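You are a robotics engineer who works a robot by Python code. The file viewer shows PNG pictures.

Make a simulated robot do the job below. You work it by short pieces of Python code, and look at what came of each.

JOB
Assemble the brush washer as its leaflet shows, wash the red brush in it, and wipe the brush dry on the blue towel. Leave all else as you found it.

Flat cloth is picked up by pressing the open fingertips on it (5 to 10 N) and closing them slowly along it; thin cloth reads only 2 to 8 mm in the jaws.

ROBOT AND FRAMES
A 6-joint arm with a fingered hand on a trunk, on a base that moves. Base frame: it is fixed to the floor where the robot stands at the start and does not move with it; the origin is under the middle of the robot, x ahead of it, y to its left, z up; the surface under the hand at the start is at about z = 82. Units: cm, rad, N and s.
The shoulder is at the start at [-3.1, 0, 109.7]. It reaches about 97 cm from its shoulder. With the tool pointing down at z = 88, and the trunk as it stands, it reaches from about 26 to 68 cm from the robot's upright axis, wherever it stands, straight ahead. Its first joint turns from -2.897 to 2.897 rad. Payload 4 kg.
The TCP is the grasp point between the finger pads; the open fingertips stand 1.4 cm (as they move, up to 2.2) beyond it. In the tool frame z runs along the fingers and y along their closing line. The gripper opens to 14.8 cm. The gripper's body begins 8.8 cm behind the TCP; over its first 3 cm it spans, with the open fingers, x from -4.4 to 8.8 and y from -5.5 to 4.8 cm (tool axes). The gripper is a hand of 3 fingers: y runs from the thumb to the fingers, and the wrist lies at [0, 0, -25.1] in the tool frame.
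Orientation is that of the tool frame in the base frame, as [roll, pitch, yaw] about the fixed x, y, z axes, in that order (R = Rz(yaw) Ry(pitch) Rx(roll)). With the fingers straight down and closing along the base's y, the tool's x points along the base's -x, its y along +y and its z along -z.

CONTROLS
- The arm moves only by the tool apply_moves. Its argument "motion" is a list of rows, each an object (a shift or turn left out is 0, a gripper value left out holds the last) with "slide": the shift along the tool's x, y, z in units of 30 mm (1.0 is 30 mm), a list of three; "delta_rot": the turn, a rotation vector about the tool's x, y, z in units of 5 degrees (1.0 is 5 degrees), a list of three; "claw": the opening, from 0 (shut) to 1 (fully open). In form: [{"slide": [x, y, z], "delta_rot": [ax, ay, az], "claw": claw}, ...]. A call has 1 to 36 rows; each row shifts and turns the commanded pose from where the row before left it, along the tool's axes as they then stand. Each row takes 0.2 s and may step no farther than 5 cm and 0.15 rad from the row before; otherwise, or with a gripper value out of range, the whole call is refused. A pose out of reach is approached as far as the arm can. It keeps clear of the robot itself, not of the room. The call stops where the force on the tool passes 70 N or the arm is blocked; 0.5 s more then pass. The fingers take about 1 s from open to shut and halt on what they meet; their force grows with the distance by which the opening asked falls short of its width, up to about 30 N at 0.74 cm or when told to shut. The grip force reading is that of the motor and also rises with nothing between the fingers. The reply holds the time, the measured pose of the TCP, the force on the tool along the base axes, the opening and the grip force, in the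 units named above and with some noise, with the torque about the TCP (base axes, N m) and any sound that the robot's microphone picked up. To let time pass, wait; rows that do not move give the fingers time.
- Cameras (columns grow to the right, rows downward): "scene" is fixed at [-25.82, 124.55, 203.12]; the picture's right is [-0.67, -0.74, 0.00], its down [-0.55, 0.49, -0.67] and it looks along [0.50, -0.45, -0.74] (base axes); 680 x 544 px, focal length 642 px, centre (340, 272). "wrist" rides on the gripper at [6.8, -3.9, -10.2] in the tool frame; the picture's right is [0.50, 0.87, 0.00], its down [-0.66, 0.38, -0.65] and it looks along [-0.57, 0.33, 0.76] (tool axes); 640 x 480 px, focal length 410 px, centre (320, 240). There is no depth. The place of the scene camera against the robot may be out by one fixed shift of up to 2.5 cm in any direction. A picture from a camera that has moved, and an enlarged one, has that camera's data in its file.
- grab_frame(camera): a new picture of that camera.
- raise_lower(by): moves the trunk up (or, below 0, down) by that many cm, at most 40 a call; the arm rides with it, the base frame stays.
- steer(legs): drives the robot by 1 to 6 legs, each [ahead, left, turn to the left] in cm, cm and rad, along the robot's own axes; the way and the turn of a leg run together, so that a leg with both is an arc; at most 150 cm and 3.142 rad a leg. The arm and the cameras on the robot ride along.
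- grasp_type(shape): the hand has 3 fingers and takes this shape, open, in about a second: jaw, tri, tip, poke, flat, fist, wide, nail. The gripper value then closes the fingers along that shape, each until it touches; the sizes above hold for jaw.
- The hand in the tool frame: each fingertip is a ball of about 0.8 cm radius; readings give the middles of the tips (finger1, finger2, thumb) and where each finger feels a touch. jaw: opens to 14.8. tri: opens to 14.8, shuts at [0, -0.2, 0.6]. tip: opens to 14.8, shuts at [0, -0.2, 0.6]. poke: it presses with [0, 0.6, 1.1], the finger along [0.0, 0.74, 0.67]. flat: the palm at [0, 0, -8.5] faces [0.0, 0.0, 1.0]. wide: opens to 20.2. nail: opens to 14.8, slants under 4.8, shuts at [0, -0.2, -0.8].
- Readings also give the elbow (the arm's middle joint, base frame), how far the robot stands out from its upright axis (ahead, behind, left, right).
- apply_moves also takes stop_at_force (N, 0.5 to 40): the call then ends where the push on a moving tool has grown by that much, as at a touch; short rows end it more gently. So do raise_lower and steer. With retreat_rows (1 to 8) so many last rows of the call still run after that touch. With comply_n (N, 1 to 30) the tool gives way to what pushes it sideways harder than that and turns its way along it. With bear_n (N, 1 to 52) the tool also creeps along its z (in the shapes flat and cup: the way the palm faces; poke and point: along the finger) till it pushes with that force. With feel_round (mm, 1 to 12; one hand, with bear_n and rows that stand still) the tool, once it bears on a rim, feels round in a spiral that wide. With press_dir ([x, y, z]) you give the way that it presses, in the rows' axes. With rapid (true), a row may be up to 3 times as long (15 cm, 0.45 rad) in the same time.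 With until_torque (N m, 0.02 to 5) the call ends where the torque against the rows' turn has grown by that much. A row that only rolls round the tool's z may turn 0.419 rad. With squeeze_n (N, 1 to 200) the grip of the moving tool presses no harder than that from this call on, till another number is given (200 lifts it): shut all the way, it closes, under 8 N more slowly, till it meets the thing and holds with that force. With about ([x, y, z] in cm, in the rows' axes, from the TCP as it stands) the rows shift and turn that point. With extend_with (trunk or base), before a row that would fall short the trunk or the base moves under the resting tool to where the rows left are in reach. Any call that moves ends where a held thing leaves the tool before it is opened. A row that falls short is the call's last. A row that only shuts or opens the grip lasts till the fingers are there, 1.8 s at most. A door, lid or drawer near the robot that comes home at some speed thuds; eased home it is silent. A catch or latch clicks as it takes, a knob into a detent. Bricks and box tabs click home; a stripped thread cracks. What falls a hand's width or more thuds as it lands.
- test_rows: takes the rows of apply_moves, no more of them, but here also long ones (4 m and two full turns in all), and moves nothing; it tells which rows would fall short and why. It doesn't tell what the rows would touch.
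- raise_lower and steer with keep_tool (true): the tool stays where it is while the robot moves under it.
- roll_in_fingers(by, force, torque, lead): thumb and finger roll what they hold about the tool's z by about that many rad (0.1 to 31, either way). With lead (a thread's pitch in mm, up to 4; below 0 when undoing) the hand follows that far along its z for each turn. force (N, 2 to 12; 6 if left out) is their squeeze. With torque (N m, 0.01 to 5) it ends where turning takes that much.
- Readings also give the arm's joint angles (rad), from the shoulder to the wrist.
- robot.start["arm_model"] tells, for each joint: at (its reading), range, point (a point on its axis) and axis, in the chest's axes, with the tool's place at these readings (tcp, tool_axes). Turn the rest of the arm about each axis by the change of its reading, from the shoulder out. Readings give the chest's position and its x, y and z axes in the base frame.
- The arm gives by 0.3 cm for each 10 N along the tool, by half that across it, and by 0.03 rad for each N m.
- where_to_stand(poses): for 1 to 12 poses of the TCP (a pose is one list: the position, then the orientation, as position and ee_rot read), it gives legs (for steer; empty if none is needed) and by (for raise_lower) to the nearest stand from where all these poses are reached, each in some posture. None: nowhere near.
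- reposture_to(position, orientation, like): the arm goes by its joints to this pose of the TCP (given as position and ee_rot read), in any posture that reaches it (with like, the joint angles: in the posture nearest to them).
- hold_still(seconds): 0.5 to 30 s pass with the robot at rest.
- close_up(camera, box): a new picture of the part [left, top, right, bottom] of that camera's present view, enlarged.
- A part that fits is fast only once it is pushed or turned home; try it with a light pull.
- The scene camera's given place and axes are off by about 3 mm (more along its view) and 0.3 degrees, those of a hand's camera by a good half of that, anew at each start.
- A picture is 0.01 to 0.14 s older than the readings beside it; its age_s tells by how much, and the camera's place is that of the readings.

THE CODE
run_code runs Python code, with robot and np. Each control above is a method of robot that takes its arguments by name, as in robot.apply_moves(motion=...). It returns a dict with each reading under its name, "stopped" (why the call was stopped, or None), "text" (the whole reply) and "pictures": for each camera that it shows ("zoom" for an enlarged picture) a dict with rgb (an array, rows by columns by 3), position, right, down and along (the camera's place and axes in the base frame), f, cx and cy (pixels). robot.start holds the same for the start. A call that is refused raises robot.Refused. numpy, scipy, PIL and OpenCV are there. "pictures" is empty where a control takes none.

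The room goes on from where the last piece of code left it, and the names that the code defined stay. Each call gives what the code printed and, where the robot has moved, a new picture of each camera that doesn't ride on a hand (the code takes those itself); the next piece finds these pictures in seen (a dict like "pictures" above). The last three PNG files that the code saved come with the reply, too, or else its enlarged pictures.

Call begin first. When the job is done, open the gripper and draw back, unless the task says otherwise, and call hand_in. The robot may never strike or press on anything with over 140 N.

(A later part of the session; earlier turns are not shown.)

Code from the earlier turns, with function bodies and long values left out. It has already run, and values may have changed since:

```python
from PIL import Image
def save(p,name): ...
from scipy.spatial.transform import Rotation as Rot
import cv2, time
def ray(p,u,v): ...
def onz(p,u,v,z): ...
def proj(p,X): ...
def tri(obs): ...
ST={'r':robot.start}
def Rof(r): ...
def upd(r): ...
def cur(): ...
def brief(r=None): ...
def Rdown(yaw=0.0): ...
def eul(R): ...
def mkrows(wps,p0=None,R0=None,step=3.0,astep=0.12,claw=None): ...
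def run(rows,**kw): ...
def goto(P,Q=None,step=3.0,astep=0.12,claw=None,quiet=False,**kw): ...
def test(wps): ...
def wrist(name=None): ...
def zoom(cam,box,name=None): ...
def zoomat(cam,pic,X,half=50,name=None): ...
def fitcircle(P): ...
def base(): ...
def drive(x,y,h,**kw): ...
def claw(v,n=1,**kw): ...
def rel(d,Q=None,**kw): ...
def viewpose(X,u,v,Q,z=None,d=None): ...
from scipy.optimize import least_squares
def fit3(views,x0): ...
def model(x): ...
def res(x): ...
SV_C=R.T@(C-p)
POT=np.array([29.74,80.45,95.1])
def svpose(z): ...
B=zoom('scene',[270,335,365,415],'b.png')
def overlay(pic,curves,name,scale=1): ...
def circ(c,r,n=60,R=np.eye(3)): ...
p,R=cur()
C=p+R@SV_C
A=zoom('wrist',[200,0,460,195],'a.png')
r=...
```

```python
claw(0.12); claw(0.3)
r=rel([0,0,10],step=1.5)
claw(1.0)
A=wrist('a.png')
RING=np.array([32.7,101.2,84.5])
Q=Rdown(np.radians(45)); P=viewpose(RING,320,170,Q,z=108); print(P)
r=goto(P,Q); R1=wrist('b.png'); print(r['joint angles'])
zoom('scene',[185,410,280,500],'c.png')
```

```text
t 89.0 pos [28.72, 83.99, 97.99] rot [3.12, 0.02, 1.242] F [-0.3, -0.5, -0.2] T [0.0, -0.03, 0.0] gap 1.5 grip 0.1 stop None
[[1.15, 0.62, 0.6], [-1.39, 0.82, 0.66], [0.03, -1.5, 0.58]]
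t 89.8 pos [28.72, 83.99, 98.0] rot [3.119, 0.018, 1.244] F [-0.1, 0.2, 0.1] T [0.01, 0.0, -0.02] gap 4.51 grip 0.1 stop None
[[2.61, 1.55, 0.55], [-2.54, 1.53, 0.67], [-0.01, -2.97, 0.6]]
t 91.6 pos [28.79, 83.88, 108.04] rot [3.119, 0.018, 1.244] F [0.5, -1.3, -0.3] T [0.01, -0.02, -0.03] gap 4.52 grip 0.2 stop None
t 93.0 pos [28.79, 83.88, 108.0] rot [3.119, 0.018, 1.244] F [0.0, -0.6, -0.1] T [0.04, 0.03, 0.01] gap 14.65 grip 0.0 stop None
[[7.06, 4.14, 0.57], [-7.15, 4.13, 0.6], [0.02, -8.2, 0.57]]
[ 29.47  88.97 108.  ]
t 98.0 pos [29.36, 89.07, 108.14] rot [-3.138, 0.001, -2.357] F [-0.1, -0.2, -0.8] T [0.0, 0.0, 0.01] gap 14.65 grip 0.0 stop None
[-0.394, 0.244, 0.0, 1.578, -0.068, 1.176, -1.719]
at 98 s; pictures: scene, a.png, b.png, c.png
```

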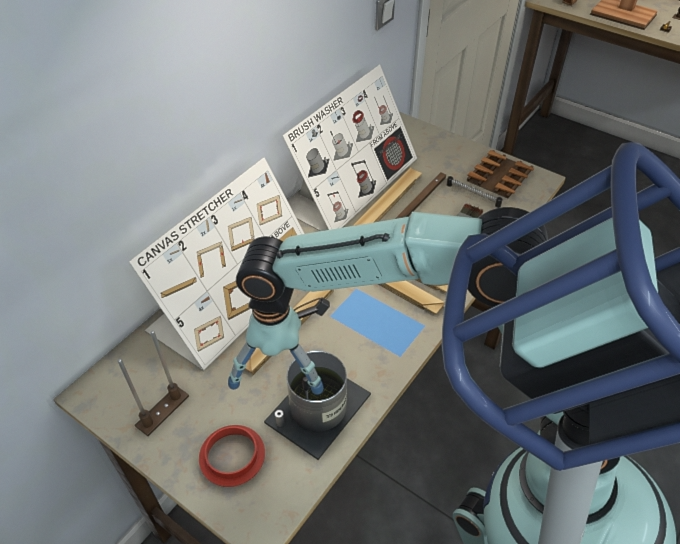

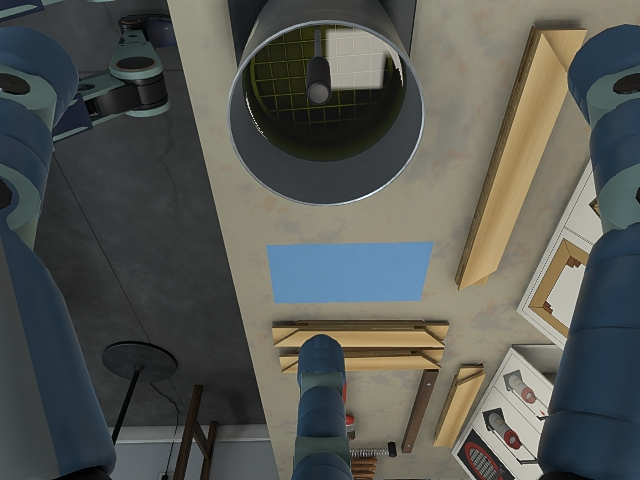

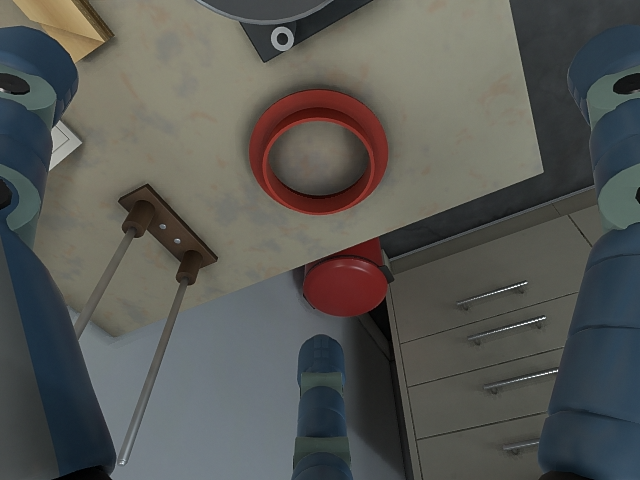

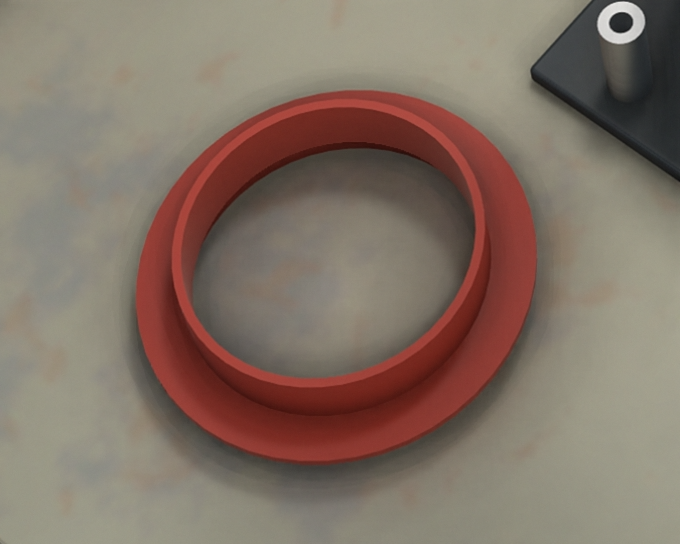

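```python
ZR1=zoom('wrist',[220,75,420,225],'a.png')
ZSock1=zoom('wrist',[242,8,322,68])
ZRod1=zoom('wrist',[0,170,400,470])
Q=Rdown(np.radians(-60)); P=viewpose(RING,320,170,Q,z=110); print(P)
test([(P,Q)])
```

```text
[ 20.67 108.09 110.  ]
every row is in reach
fingertips at the last pose, as now bent (base frame): [[20.8, 116.3, 109.2], [27.9, 104.0, 109.2], [13.7, 104.0, 109.2]]
at 98 s; pictures: scene, a.png
```

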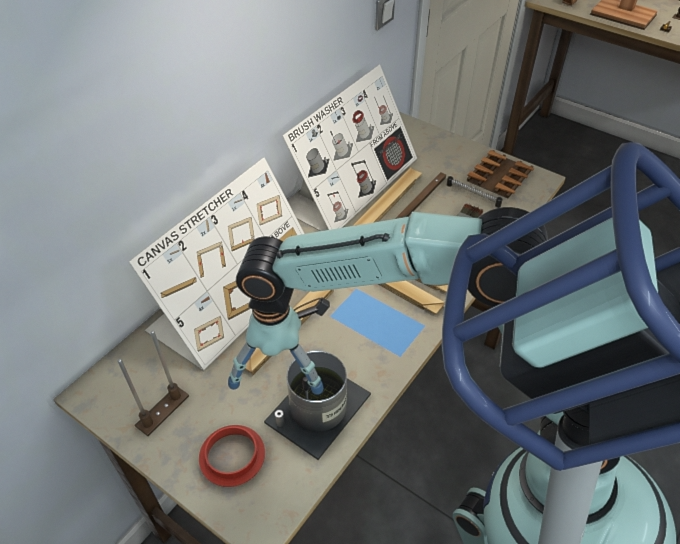

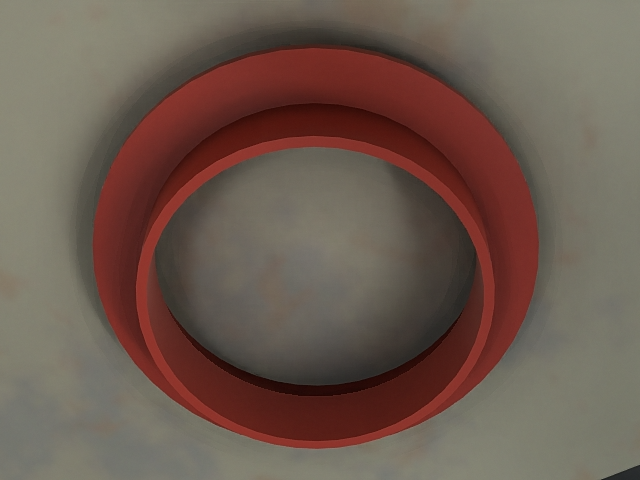

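```python
r=goto(P,Q); R2=wrist('a.png'); ZR2=zoom('wrist',[220,85,420,235],'b.png')
ZSock2=zoomat('wrist',R2,[32.5,89,87],30,'c.png')
```

```text
t 101.6 pos [20.65, 108.09, 109.87] rot [-3.137, -0.003, 2.088] F [0.0, -0.7, -0.6] T [0.0, -0.01, 0.0] gap 14.65 grip 0.1 stop None
at 102 s; pictures: scene, a.png, b.png, c.png
```

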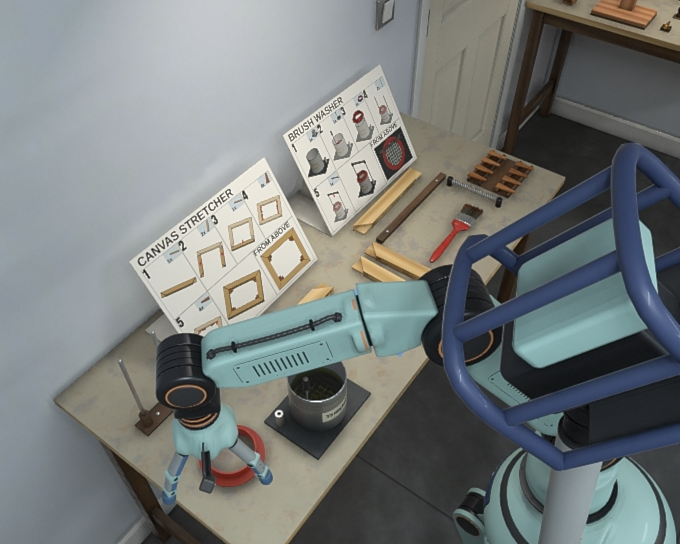

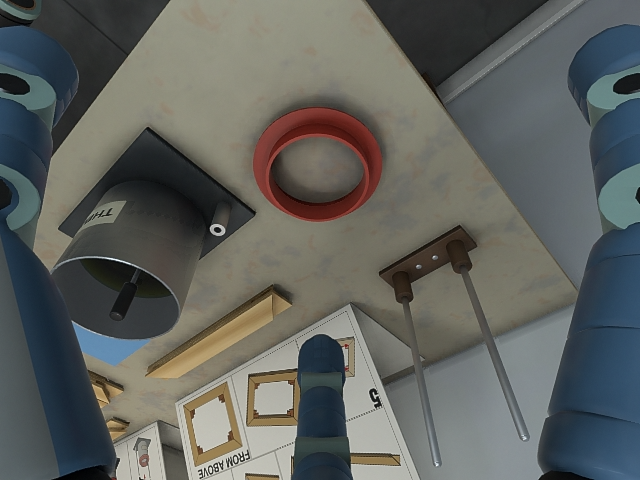

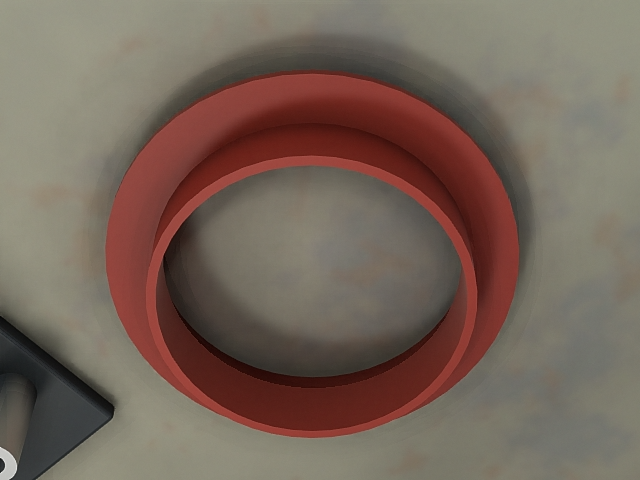

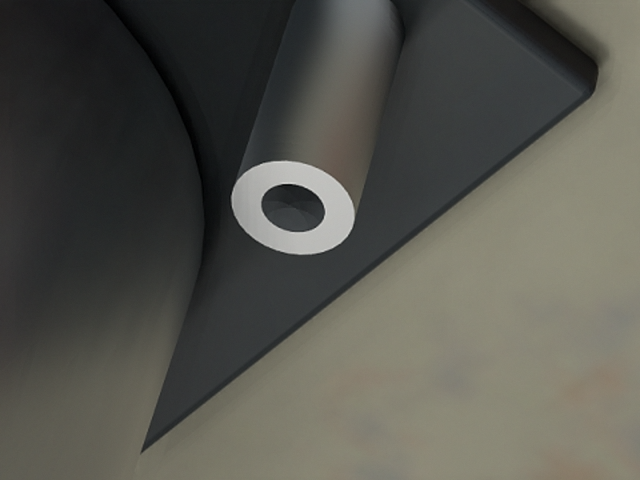

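```python
ZRod2=zoom('wrist',[290,210,640,472],'b.png'); save(ZSock1,'a.png'); save(ZRod1,'c.png')
print('collar outer',fit3([(ZR1,[(136,290),(316,136),(494,290),(316,449),(185,186),(446,186)]),(ZR2,[(146,298),(310,156),(477,292),(312,438),(192,200),(430,198)])],[32.7,101,86,5]))
print('collar inner',fit3([(ZR1,[(148,290),(316,147),(483,290),(316,441)]),(ZR2,[(156,298),(310,166),(467,292),(312,430)])],[32.7,101,86,5]))
print('flange',fit3([(ZR1,[(93,245),(316,48),(539,243),(150,120),(480,115),(130,353)]),(ZR2,[(106,248),(310,73),(520,245),(165,128),(460,128),(135,340)])],[32.7,101,84,6.5]))
for z in (83,83.5,84): print(z,onz(ZR1,316,103,z),onz(ZR1,316,396,z))
print(onz(ZR1,316,385,82))
```

```text
collar outer (array([ 32.69, 100.56,  85.54,   5.11]), np.float64(0.0905224532164396))
collar inner (array([ 32.67, 100.57,  85.53,   4.8 ]), np.float64(0.08549595602144217))
flange (array([ 32.66, 100.62,  83.3 ,   6.59]), np.float64(0.1032666519608206))
83 [31.27 95.73 83.  ] [ 33.85 105.26  83.  ]
83.5 [31.21 95.53 83.5 ] [ 33.76 104.92  83.5 ]
84 [31.15 95.33 84.  ] [ 33.66 104.58  84.  ]
[ 33.93 105.5   82.  ]
at 102 s; pictures: b.png, a.png, c.png
```

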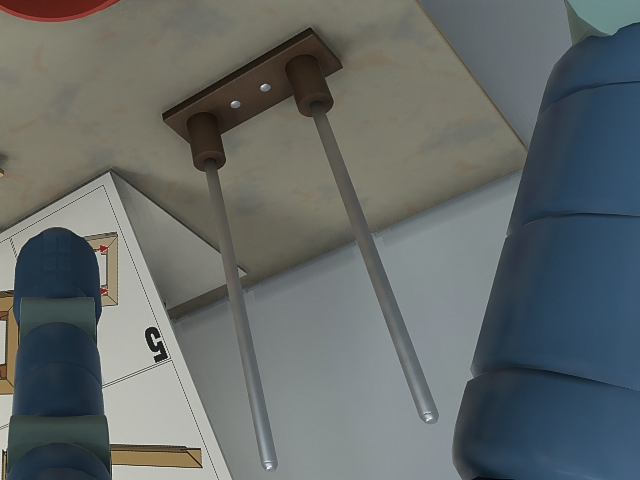

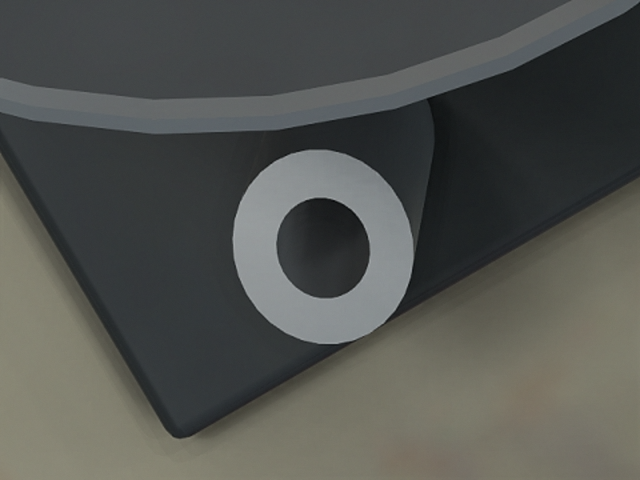

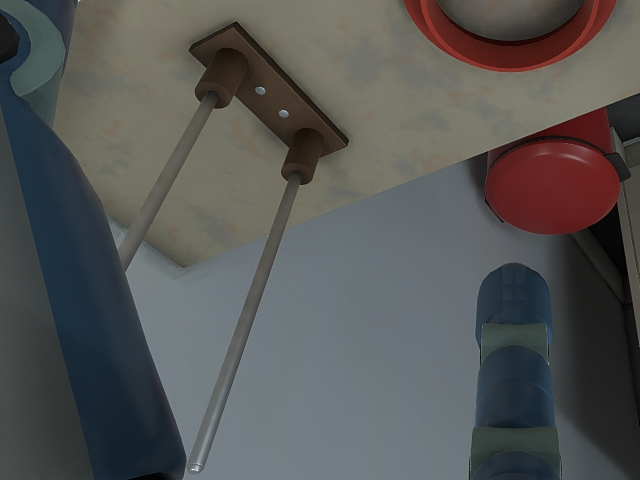

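```python
print('socket',tri([(ZSock1,323,247),(ZSock2,293,208)]))
print('rodL top',tri([(ZRod1,196,467),(ZRod2,429,417)]),'bot',tri([(ZRod1,296,177),(ZRod2,317,107)]),'R bot',tri([(ZRod1,211,98),(ZRod2,211,163)]))
print('knob',tri([(A,319,93),(R2,117,316)]))
RING=np.array([32.68,100.57,85.5])
QR=Rdown(np.radians(-40))
r=goto([32.68,100.57,98],QR)
r=goto([32.68,100.57,89],QR,step=2)
r=goto([32.68,100.57,85.15],QR,step=0.8,stop_at_force=4)
W=wrist(); overlay(W,[circ(RING,5.1)],'a.png'); zoom('scene',[160,380,300,500],'b.png')
```

```text
socket (array([32.09, 88.76, 86.55]), [0.04, 0.04])
rodL top (array([ 50.16, 109.34, 105.81]), [0.01, 0.01]) bot (array([ 50.34, 109.49,  86.85]), [0.02, 0.02]) R bot (array([ 52.2 , 101.74,  86.68]), [0.04, 0.04])
knob (array([28.72, 83.83, 98.42]), [0.03, 0.03])
t 103.4 pos [32.68, 100.62, 98.02] rot [-3.141, 0.001, 2.445] F [-0.3, 0.6, -0.1] T [0.0, 0.0, 0.01] gap 14.65 grip 0.1 stop None
t 104.8 pos [33.08, 100.44, 89.04] rot [3.14, 0.003, 2.443] F [-0.5, -0.2, 0.1] T [-0.02, -0.04, -0.02] gap 14.65 grip 0.1 stop None
t 106.8 pos [32.5, 100.71, 85.18] rot [3.14, 0.003, 2.443] F [-0.5, 0.4, -0.8] T [0.0, -0.02, 0.04] gap 14.65 grip 0.0 stop None
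at 107 s; pictures: scene, a.png, b.png
```

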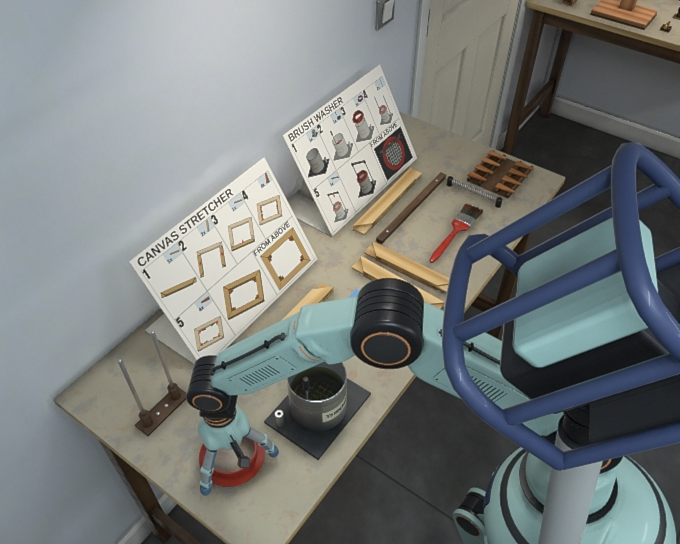

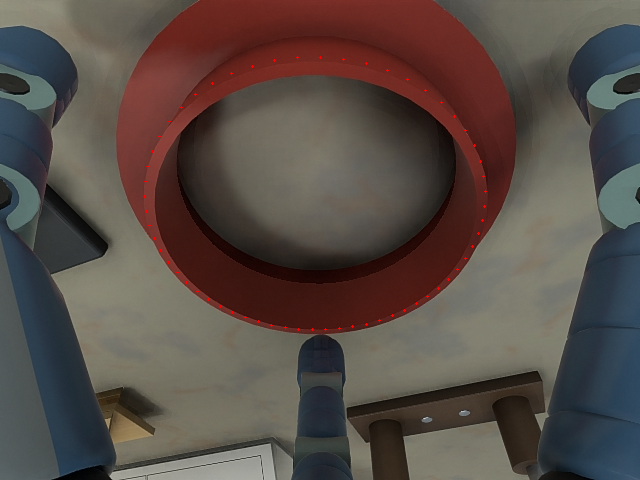

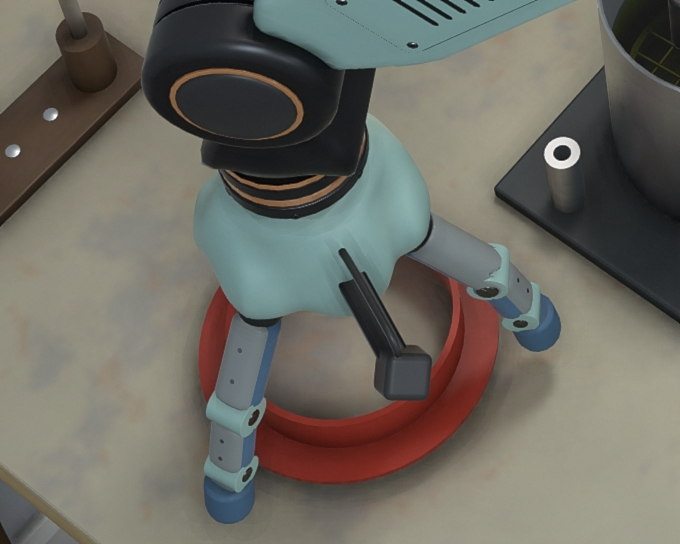

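```python
def fine(P,Q,tol=0.07,n=3,quiet=False):
    for i in range(n):
        p,R=cur(); e=np.linalg.norm(np.array(P)-p); a=Rot.from_matrix(R.T@Q).magnitude()
        if e<tol and a<0.004: break
        rows=mkrows([(P,Q)],step=0.5,astep=0.05)+[{}]*2
        run(rows)
    if not quiet: brief()
    return ST['r']
fine([32.68,100.57,85.25],QR)
r=upd(robot.apply_moves(motion=[{'claw':c} for c in (0.95,0.9,0.85,0.8,0.76)])); brief(); print(r['fingertips'])
r=claw(0.55,squeeze_n=12); print(r['text'])
r=rel([0,0,3],step=0.7)
r=upd(robot.hold_still(seconds=1)); print(r['text'])
WR=wrist('a.png'); zoom('scene',[160,380,300,500],'b.png')
```

```text
t 109.2 pos [32.53, 100.53, 85.2] rot [3.14, 0.0, 2.448] F [0.7, 0.0, -0.6] T [-0.02, 0.01, 0.02] gap 14.65 grip 0.0 stop None
t 112.2 pos [32.52, 100.55, 85.19] rot [3.14, 0.0, 2.448] F [-0.4, 0.2, 0.0] T [-0.03, -0.01, 0.0] gap 11.06 grip 0.0 stop None
[[5.53, 3.22, 0.58], [-5.54, 3.21, 0.64], [0.04, -6.45, 0.61]]
t 113.2 pos [32.52, 100.55, 85.21] rot [-3.141, 0.0, 2.448] F [-0.1, 0.9, 1.3] T [-0.05, 0.02, 0.02] gap 9.68 grip 12.4 stop None
[[4.83, 2.71, 0.59], [-4.93, 2.74, 0.57], [0.0, -5.68, 0.58]]
time_s: 113.2
position: [32.52, 100.55, 85.21]
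ee_rot: [-3.141, 0.0, 2.448]
contact_force: [-0.1, 0.9, 1.3]
mean force: [0.19, 0.02, -0.05]
torque: [-0.05, 0.02, 0.02]
finger_gap: 9.68
grip_force: 12.4
shape: jaw
fingertips: [[4.83, 2.71, 0.59], [-4.93, 2.74, 0.57], [0.0, -5.68, 0.58]]
touch: [[4.31, 2.51, 0.7], [-4.51, 2.43, 0.63], [-0.16, -5.25, 0.62]]
joint angles: [-0.496, 0.766, 0.0, 1.372, -0.096, 0.867, -0.105]
elbow: [11.57, 80.74, 129.71]
joints allow a turn about the tool's z of: [2.967, -2.793]
trunk travel left (down, up): [-24.9, 6.8]
robot x, y, heading: [-10.44, 62.19, 0.22]
stands out: [58.1, 29.3, 36.7, 26.0]
chest position: [-16.13, 60.43, 110.08]
chest axes: [[0.9642, 0.2153, -0.1549], [-0.2179, 0.976, 0.0], [0.1512, 0.0338, 0.9879]]
t 114.7 pos [32.67, 100.49, 88.19] rot [3.14, 0.0, 2.448] F [0.7, -0.6, -0.9] T [0.01, 0.0, -0.01] gap 9.65 grip 11.9 stop None
time_s: 115.7
position: [32.68, 100.49, 88.18]
ee_rot: [3.14, 0.0, 2.448]
contact_force: [0.2, -0.1, -0.3]
mean force: [-0.06, -0.01, -0.38]
torque: [-0.02, -0.03, -0.02]
finger_gap: 9.65
grip_force: 12.2
shape: jaw
fingertips: [[4.85, 2.64, 0.56], [-4.93, 2.74, 0.57], [0.0, -5.68, 0.58]]
touch: [[4.45, 2.43, 0.56], [-4.54, 2.53, 0.62], [-0.1, -5.24, 0.58]]
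joint angles: [-0.499, 0.721, 0.0, 1.37, -0.093, 0.915, -0.108]
elbow: [10.87, 79.84, 131.36]
trunk travel left (down, up): [-24.9, 6.8]
robot x, y, heading: [-10.44, 62.19, 0.22]
stands out: [58.1, 29.3, 36.7, 26.0]
chest position: [-16.12, 60.43, 110.08]
chest axes: [[0.9642, 0.2153, -0.155], [-0.2179, 0.976, 0.0], [0.1513, 0.0338, 0.9879]]
at 116 s; pictures: scene, a.png, b.png
```

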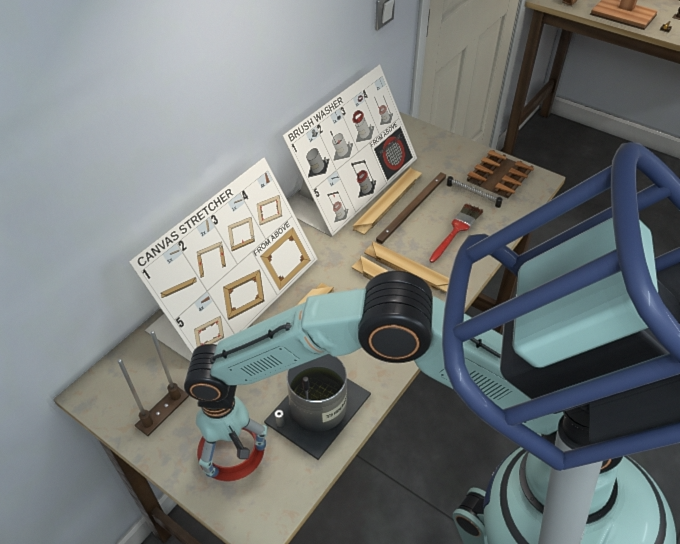

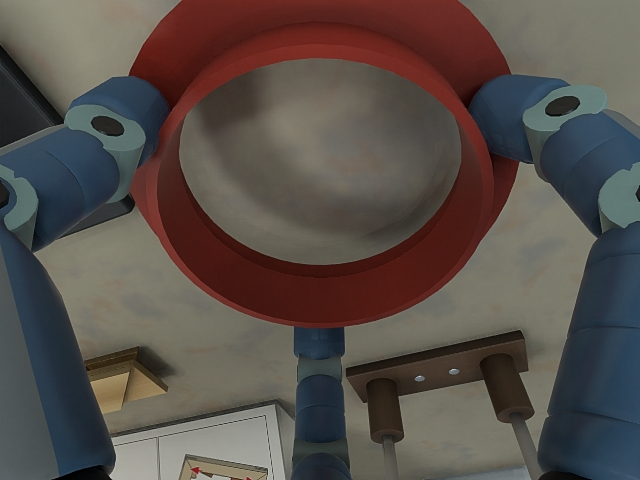

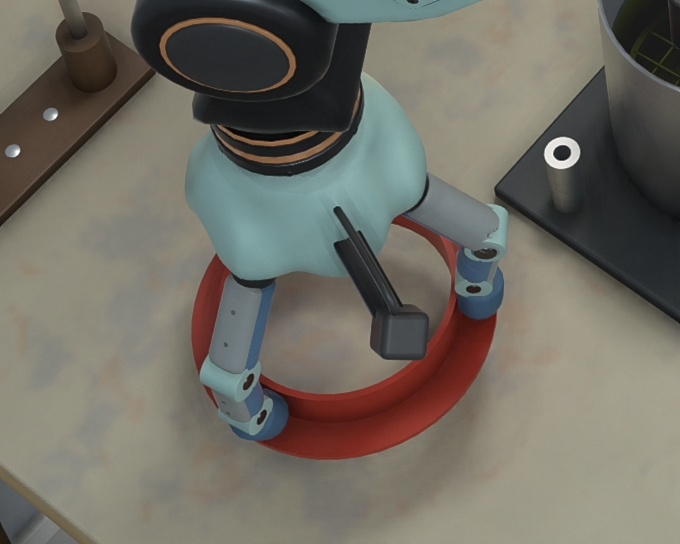

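```python
p,R=cur()
inner=[(323,58),(220,79),(175,122),(159,190),(180,250),(240,300),(320,320),(400,303),(462,255),(484,190),(468,120),(425,78)]
def fitring(pic,pts,rad,x0):
    def res(x):
        Rm=Rot.from_rotvec([x[3],x[4],0]).as_matrix(); n=Rm[:,2]; out=[]
        for u,v in pts:
            o,d=ray(pic,u,v); X=o+d*((x[:3]-o)@n)/(d@n); out.append(np.linalg.norm(X-x[:3])-rad)
        return np.r_[out,x[3:]*1.0]
    s=least_squares(res,np.r_[x0,0,0]); return s.x,s.fun
x,f=fitring(WR,inner,4.8,p); print(x[:3]-p,np.degrees(x[3:]),f)
print(fitcircle([[4.85, 2.64], [-4.93, 2.74], [0.0, -5.68]]))
overlay(WR,[circ(x[:3],4.8),circ(x[:3],5.1),circ(x[:3]-[0,0,2.2],6.6),circ(x[:3]-[0,0,2.2],5.1)],'a.png')
r=goto([32.68,100.5,104],QR,step=2)
r=goto([29.65,80.4,104],QR,step=2)
W=wrist('b.png'); zoom('scene',[260,300,385,430],'c.png')
```

```text
[-0.29  0.13  0.36] [ 0.66 -0.16] [-0.14  0.03  0.06 -0.01 -0.02 -0.03  0.05 -0.02 -0.01 -0.05  0.06  0.07
  0.01 -0.  ]
(array([-0.07, -0.07]), np.float64(5.613774042784553), np.float64(7.251946429389431e-16))
t 117.7 pos [32.96, 100.37, 104.01] rot [-3.137, 0.001, 2.44] F [0.2, -0.4, -0.6] T [0.04, -0.02, -0.03] gap 9.64 grip 12.2 stop None
t 120.3 pos [29.56, 80.76, 104.01] rot [3.141, -0.001, 2.449] F [0.0, 0.7, -0.8] T [-0.01, 0.05, 0.01] gap 9.61 grip 12.1 stop None
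at 120 s; pictures: scene, a.png, b.png, c.png
```

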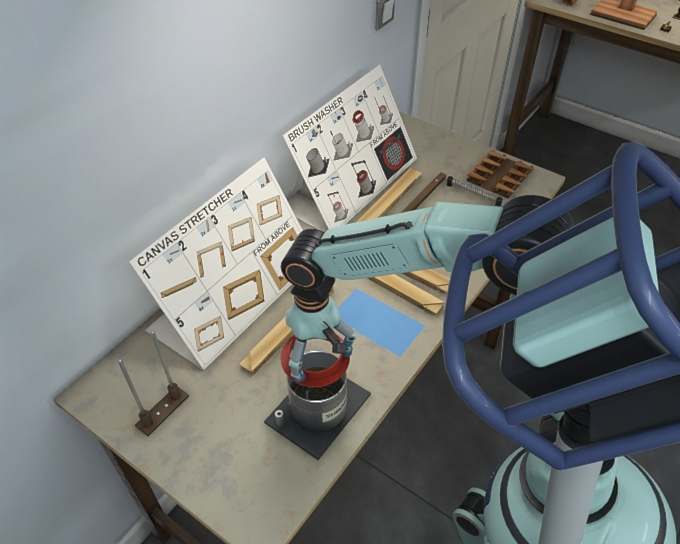

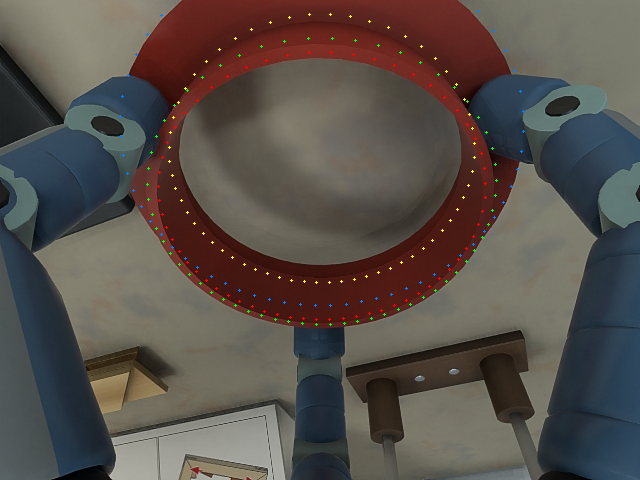

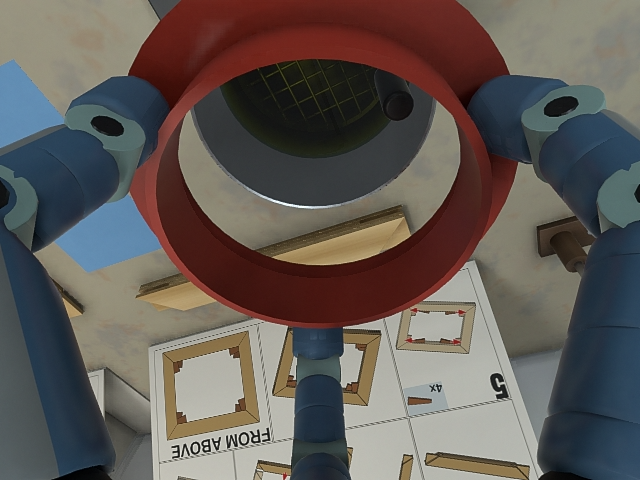

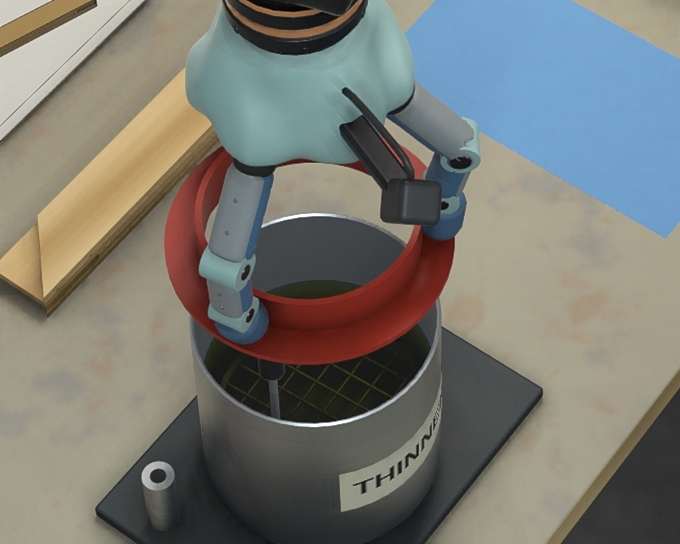

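```python
fine([29.75,80.4,104],QR)
r=goto([29.75,80.4,99.2],QR,step=0.4,stop_at_force=3)
fine([29.75,80.4,cur()[0][2]],QR)
p,R=cur()
W=wrist(); overlay(W,[circ(POT,5.87)],'a.png')
B=zoom('scene',[270,325,365,415]); overlay(B,[circ(POT,5.87),circ(p+[0,0,-1.9],6.6),circ(p+[0,0,0.3],5.1)],'b.png')
```

```text
t 120.9 pos [29.78, 80.41, 103.98] rot [-3.141, 0.001, 2.44] F [-0.3, 0.5, 0.0] T [0.02, 0.04, -0.01] gap 9.6 grip 11.8 stop None
t 123.7 pos [29.8, 80.26, 99.15] rot [-3.141, 0.001, 2.44] F [0.0, -0.4, -0.7] T [0.07, 0.01, 0.02] gap 9.57 grip 12.1 stop None
t 125.8 pos [29.88, 80.34, 99.14] rot [-3.141, -0.001, 2.44] F [0.6, 0.0, -0.5] T [0.0, 0.03, 0.01] gap 9.57 grip 11.6 stop None
at 126 s; pictures: scene, a.png, b.png
```

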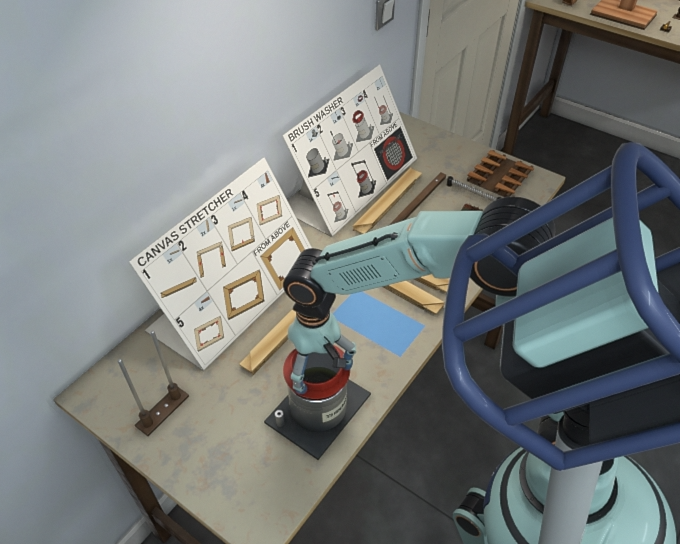

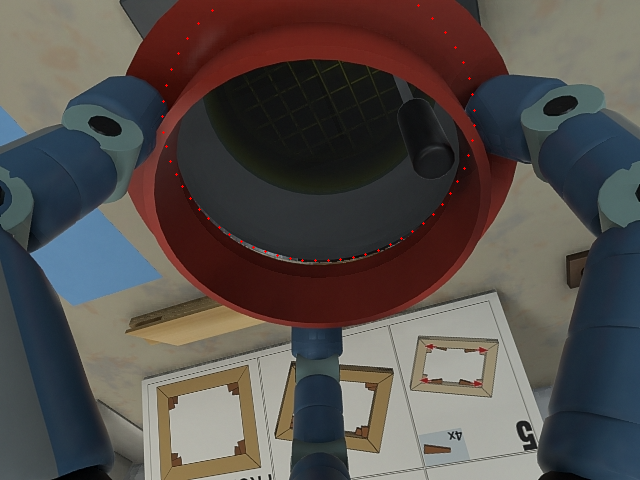

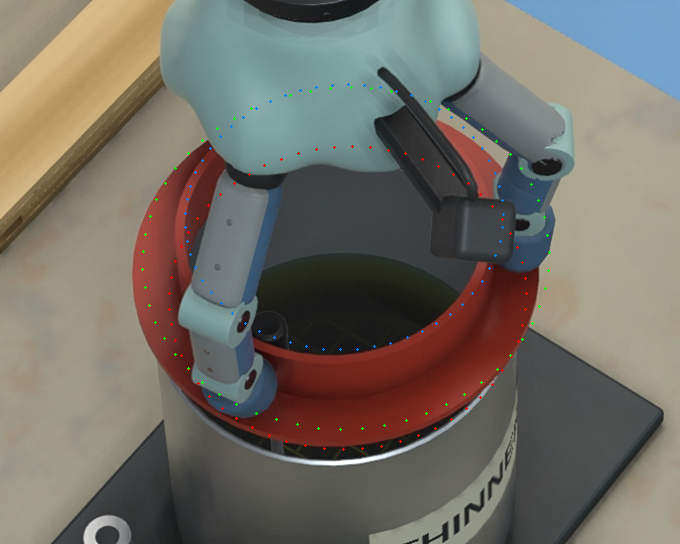

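```python
r=rel([-0.05,0.03,-2.6],step=0.15,stop_at_force=5)
wrist('a.png'); zoom('scene',[270,325,365,415],'b.png')
```

```text
t 128.8 pos [29.53, 80.36, 98.12] rot [-3.139, -0.001, 2.44] F [0.7, 0.1, 2.3] T [-0.01, 0.08, 0.01] gap 9.56 grip 11.9 stop stopped in row 12: the force on the tool changed by as much as was asked; the commanded pose now lies on the row's line, as far along as the tool got
at 129 s; pictures: scene, a.png, b.png
```

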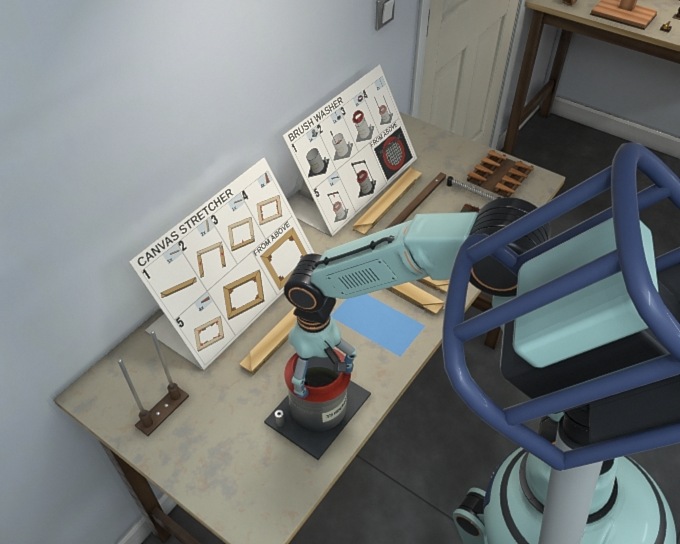

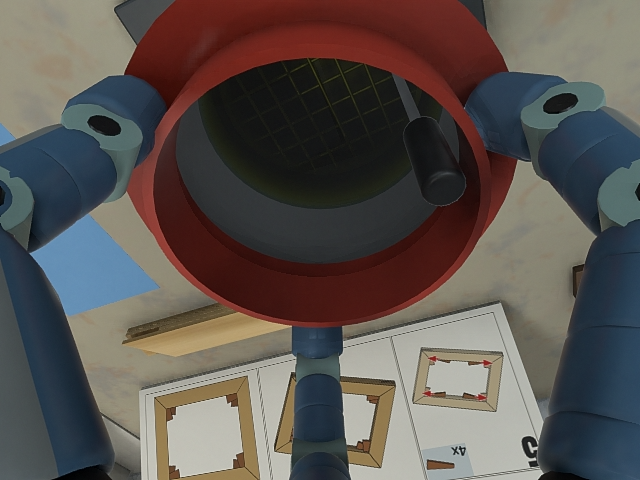

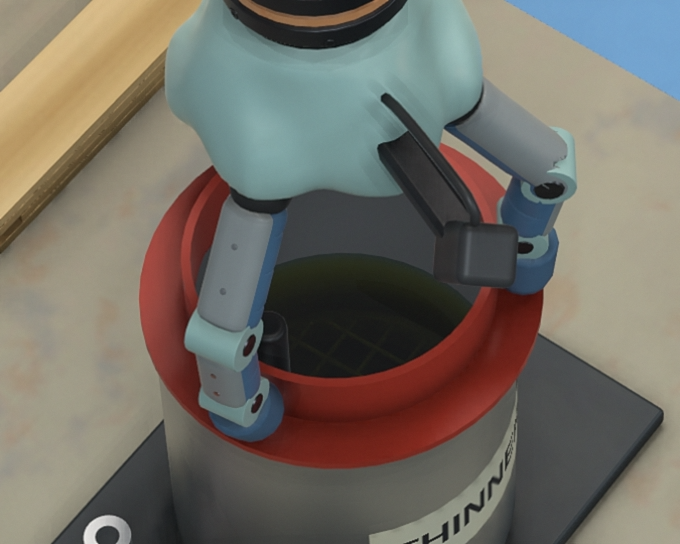

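```python
r=upd(robot.hold_still(seconds=1)); print(r['mean force'],r['torque'],r['position'])
r=rel([0,0,0.3],step=0.3)
fine([29.8,80.38,98.4],QR)
r=rel([0,0,-1.8],step=0.12,stop_at_force=5)
```

```text
[0.36, -0.04, 2.21] [-0.03, 0.07, 0.05] [29.53, 80.36, 98.13]
t 130.3 pos [29.69, 80.44, 98.23] rot [-3.14, -0.001, 2.44] F [-0.1, -1.2, -0.7] T [-0.01, 0.04, 0.0] gap 9.6 grip 12.2 stop None
t 132.4 pos [29.78, 80.16, 98.43] rot [-3.141, -0.001, 2.44] F [-1.1, -0.2, -0.2] T [0.01, -0.03, 0.0] gap 9.61 grip 12.2 stop None
t 134.6 pos [29.85, 80.28, 97.93] rot [-3.133, -0.007, 2.441] F [-0.1, 0.8, 1.0] T [-0.05, 0.14, 0.03] gap 9.61 grip 11.7 stop stopped in row 8: the force on the tool changed by as much as was asked; the commanded pose now lies on the row's line, as far along as the tool got
at 135 s; pictures: scene
```

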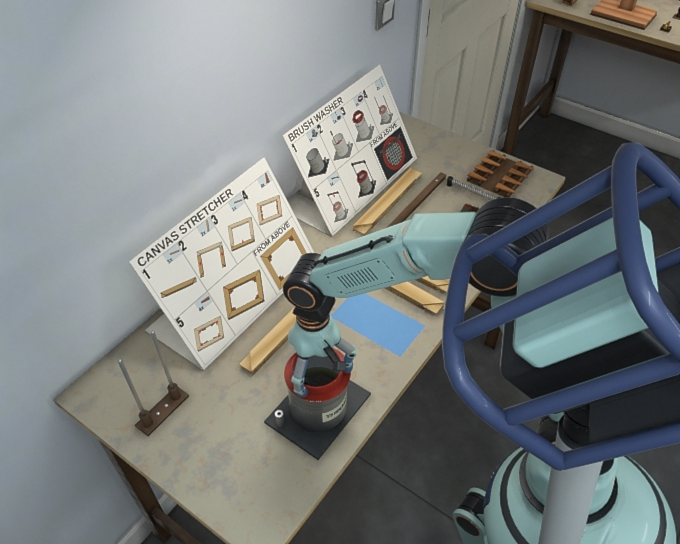

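```python
r=upd(robot.hold_still(seconds=1)); print(r['mean force'],r['torque'],r['position'])
p,R=cur()
rows=mkrows([(p+np.array([0.25,0.15,0]),None)],step=0.04)+[{}]*8
r=run(rows,bear_n=3); print(r['text'])
wrist('a.png'); zoom('scene',[270,325,365,415],'b.png')
```

```text
[0.26, 0.19, 2.09] [-0.06, 0.12, 0.0] [29.85, 80.28, 97.93]
time_s: 139.1
position: [30.1, 80.49, 96.96]
ee_rot: [-3.136, -0.004, 2.442]
contact_force: [-0.2, -0.2, -0.2]
mean force: [-0.16, -0.16, -0.66]
torque: [0.0, 0.02, -0.03]
finger_gap: 9.62
grip_force: 11.8
shape: jaw
fingertips: [[4.91, 2.64, 0.59], [-4.99, 2.66, 0.63], [0.07, -5.81, 0.54]]
touch: [[4.42, 2.38, 0.64], [-4.46, 2.47, 0.54], [-0.07, -5.29, 0.55]]
joint angles: [-0.209, 0.283, 0.0, 1.861, -0.042, 0.853, -0.417]
elbow: [4.57, 68.0, 141.84]
joints allow a turn about the tool's z of: [3.316, -2.618]
trunk travel left (down, up): [-24.9, 6.8]
robot x, y, heading: [-10.44, 62.19, 0.22]
stands out: [51.2, 29.3, 36.7, 26.0]
chest position: [-16.12, 60.43, 110.08]
chest axes: [[0.9642, 0.2153, -0.155], [-0.2179, 0.976, 0.0], [0.1513, 0.0338, 0.9879]]
at 139 s; pictures: scene, a.png, b.png
```

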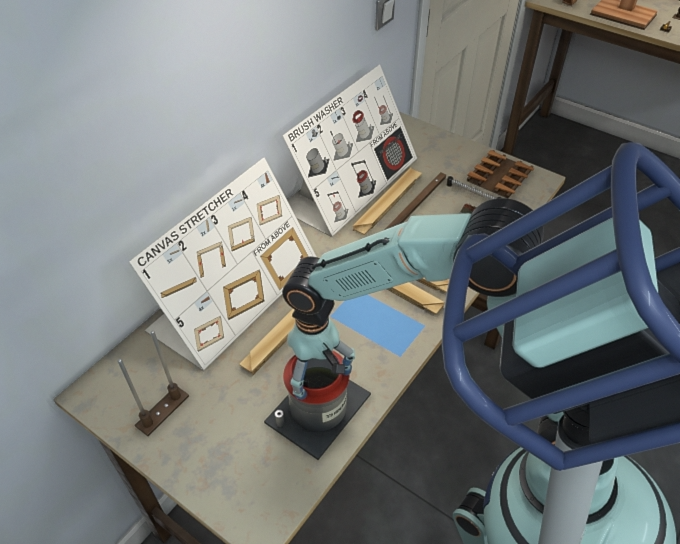

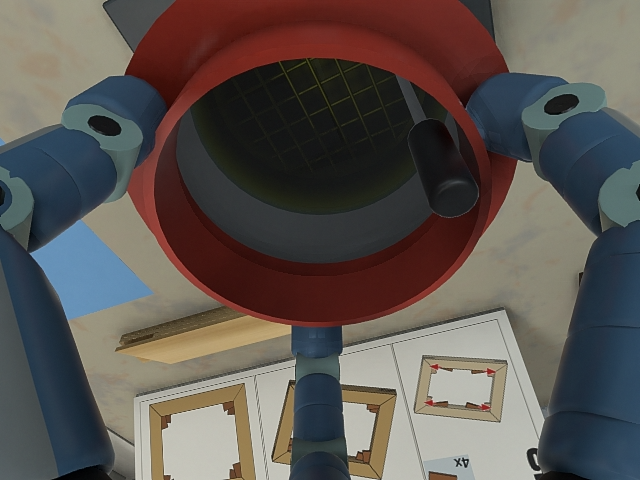

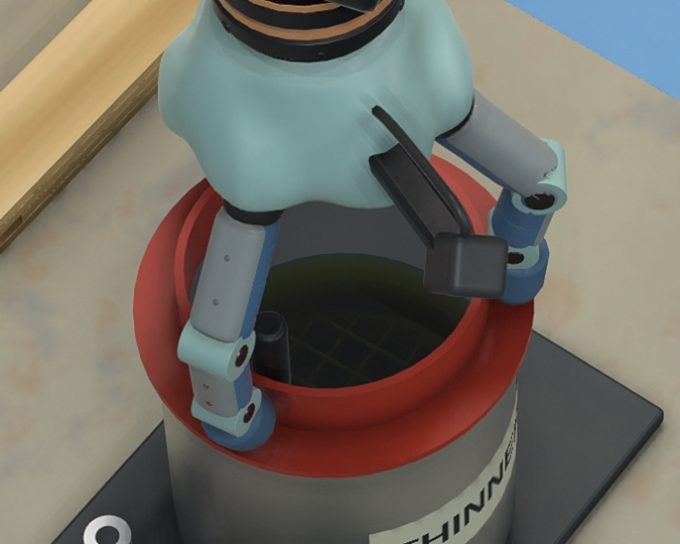

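```python
r=run([{}]*12,bear_n=6); brief(); print(r['mean force'])
r=run([{}]*6,bear_n=8); brief(); print(r['mean force'])
wrist('a.png'); zoom('scene',[270,325,365,415],'b.png')
```

```text
t 141.6 pos [30.17, 80.36, 96.85] rot [-3.139, -0.002, 2.44] F [0.1, 0.2, 4.8] T [-0.04, -0.06, -0.02] gap 9.58 grip 12.4 stop None
[-0.4, -0.08, 5.0]
t 143.0 pos [30.17, 80.36, 96.83] rot [-3.139, -0.002, 2.44] F [0.4, -0.5, 6.5] T [-0.03, -0.03, 0.02] gap 9.59 grip 11.9 stop None
[-0.46, -0.28, 6.99]
at 143 s; pictures: scene, a.png, b.png
```

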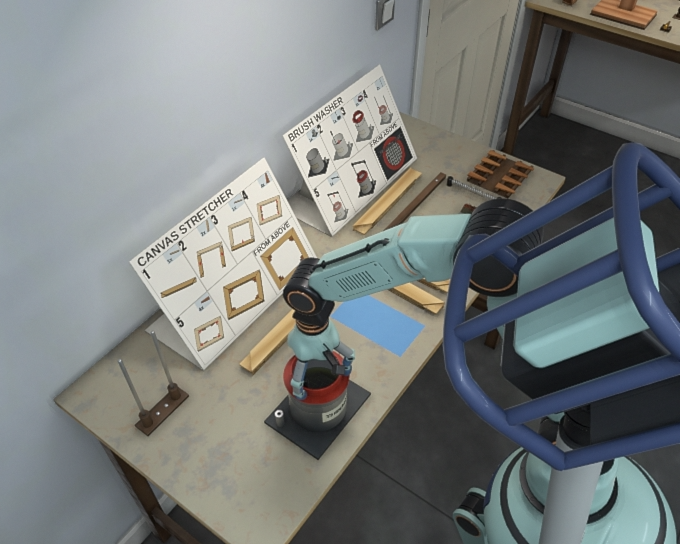

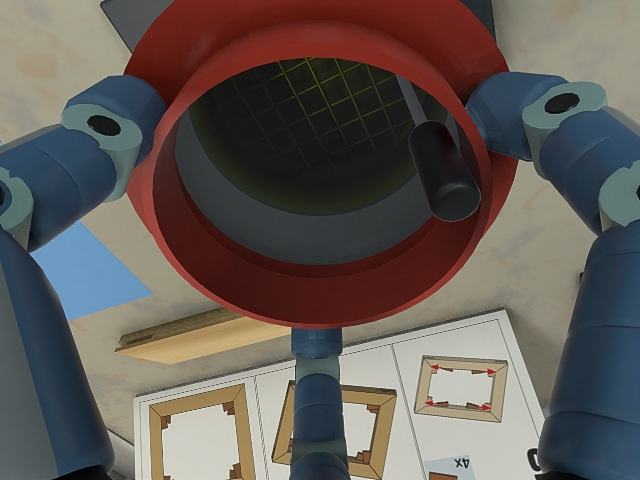

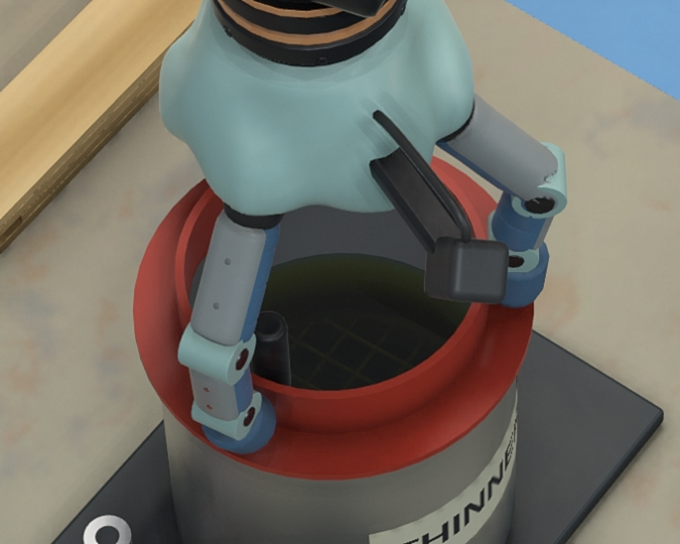

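```python
r=rel([0,0,0.2],step=0.2)
claw(0.85)
r=rel([0,0,10],step=1.5); claw(1.0)
Q=Rdown(np.radians(-18)); 
r=goto([27,80,108],Q); V1=wrist('a.png')
zoom('scene',[255,325,385,465],'b.png')
```

```text
t 143.5 pos [30.17, 80.36, 96.85] rot [-3.141, 0.0, 2.44] F [0.8, -1.1, 3.7] T [0.01, 0.0, 0.02] gap 9.59 grip 12.3 stop None
t 145.2 pos [30.17, 80.36, 96.86] rot [-3.139, -0.002, 2.44] F [0.2, 0.1, -0.4] T [-0.01, 0.01, 0.01] gap 12.63 grip 0.1 stop None
[[6.11, 3.43, 0.57], [-6.18, 3.45, 0.65], [0.08, -7.08, 0.58]]
t 147.0 pos [29.88, 80.35, 106.75] rot [-3.14, -0.002, 2.441] F [-0.6, 0.2, 0.4] T [0.02, 0.02, -0.03] gap 12.62 grip 0.0 stop None
t 147.8 pos [29.88, 80.34, 106.72] rot [-3.136, -0.002, 2.44] F [-0.5, -0.8, 0.2] T [-0.04, 0.0, -0.02] gap 14.82 grip 0.0 stop None
[[7.17, 4.13, 0.58], [-7.12, 4.12, 0.63], [-0.02, -8.22, 0.59]]
t 149.0 pos [27.1, 80.05, 108.12] rot [3.138, 0.004, 2.832] F [0.3, 0.5, 0.1] T [0.0, 0.01, 0.01] gap 14.82 grip 0.0 stop None
at 149 s; pictures: scene, a.png, b.png
```

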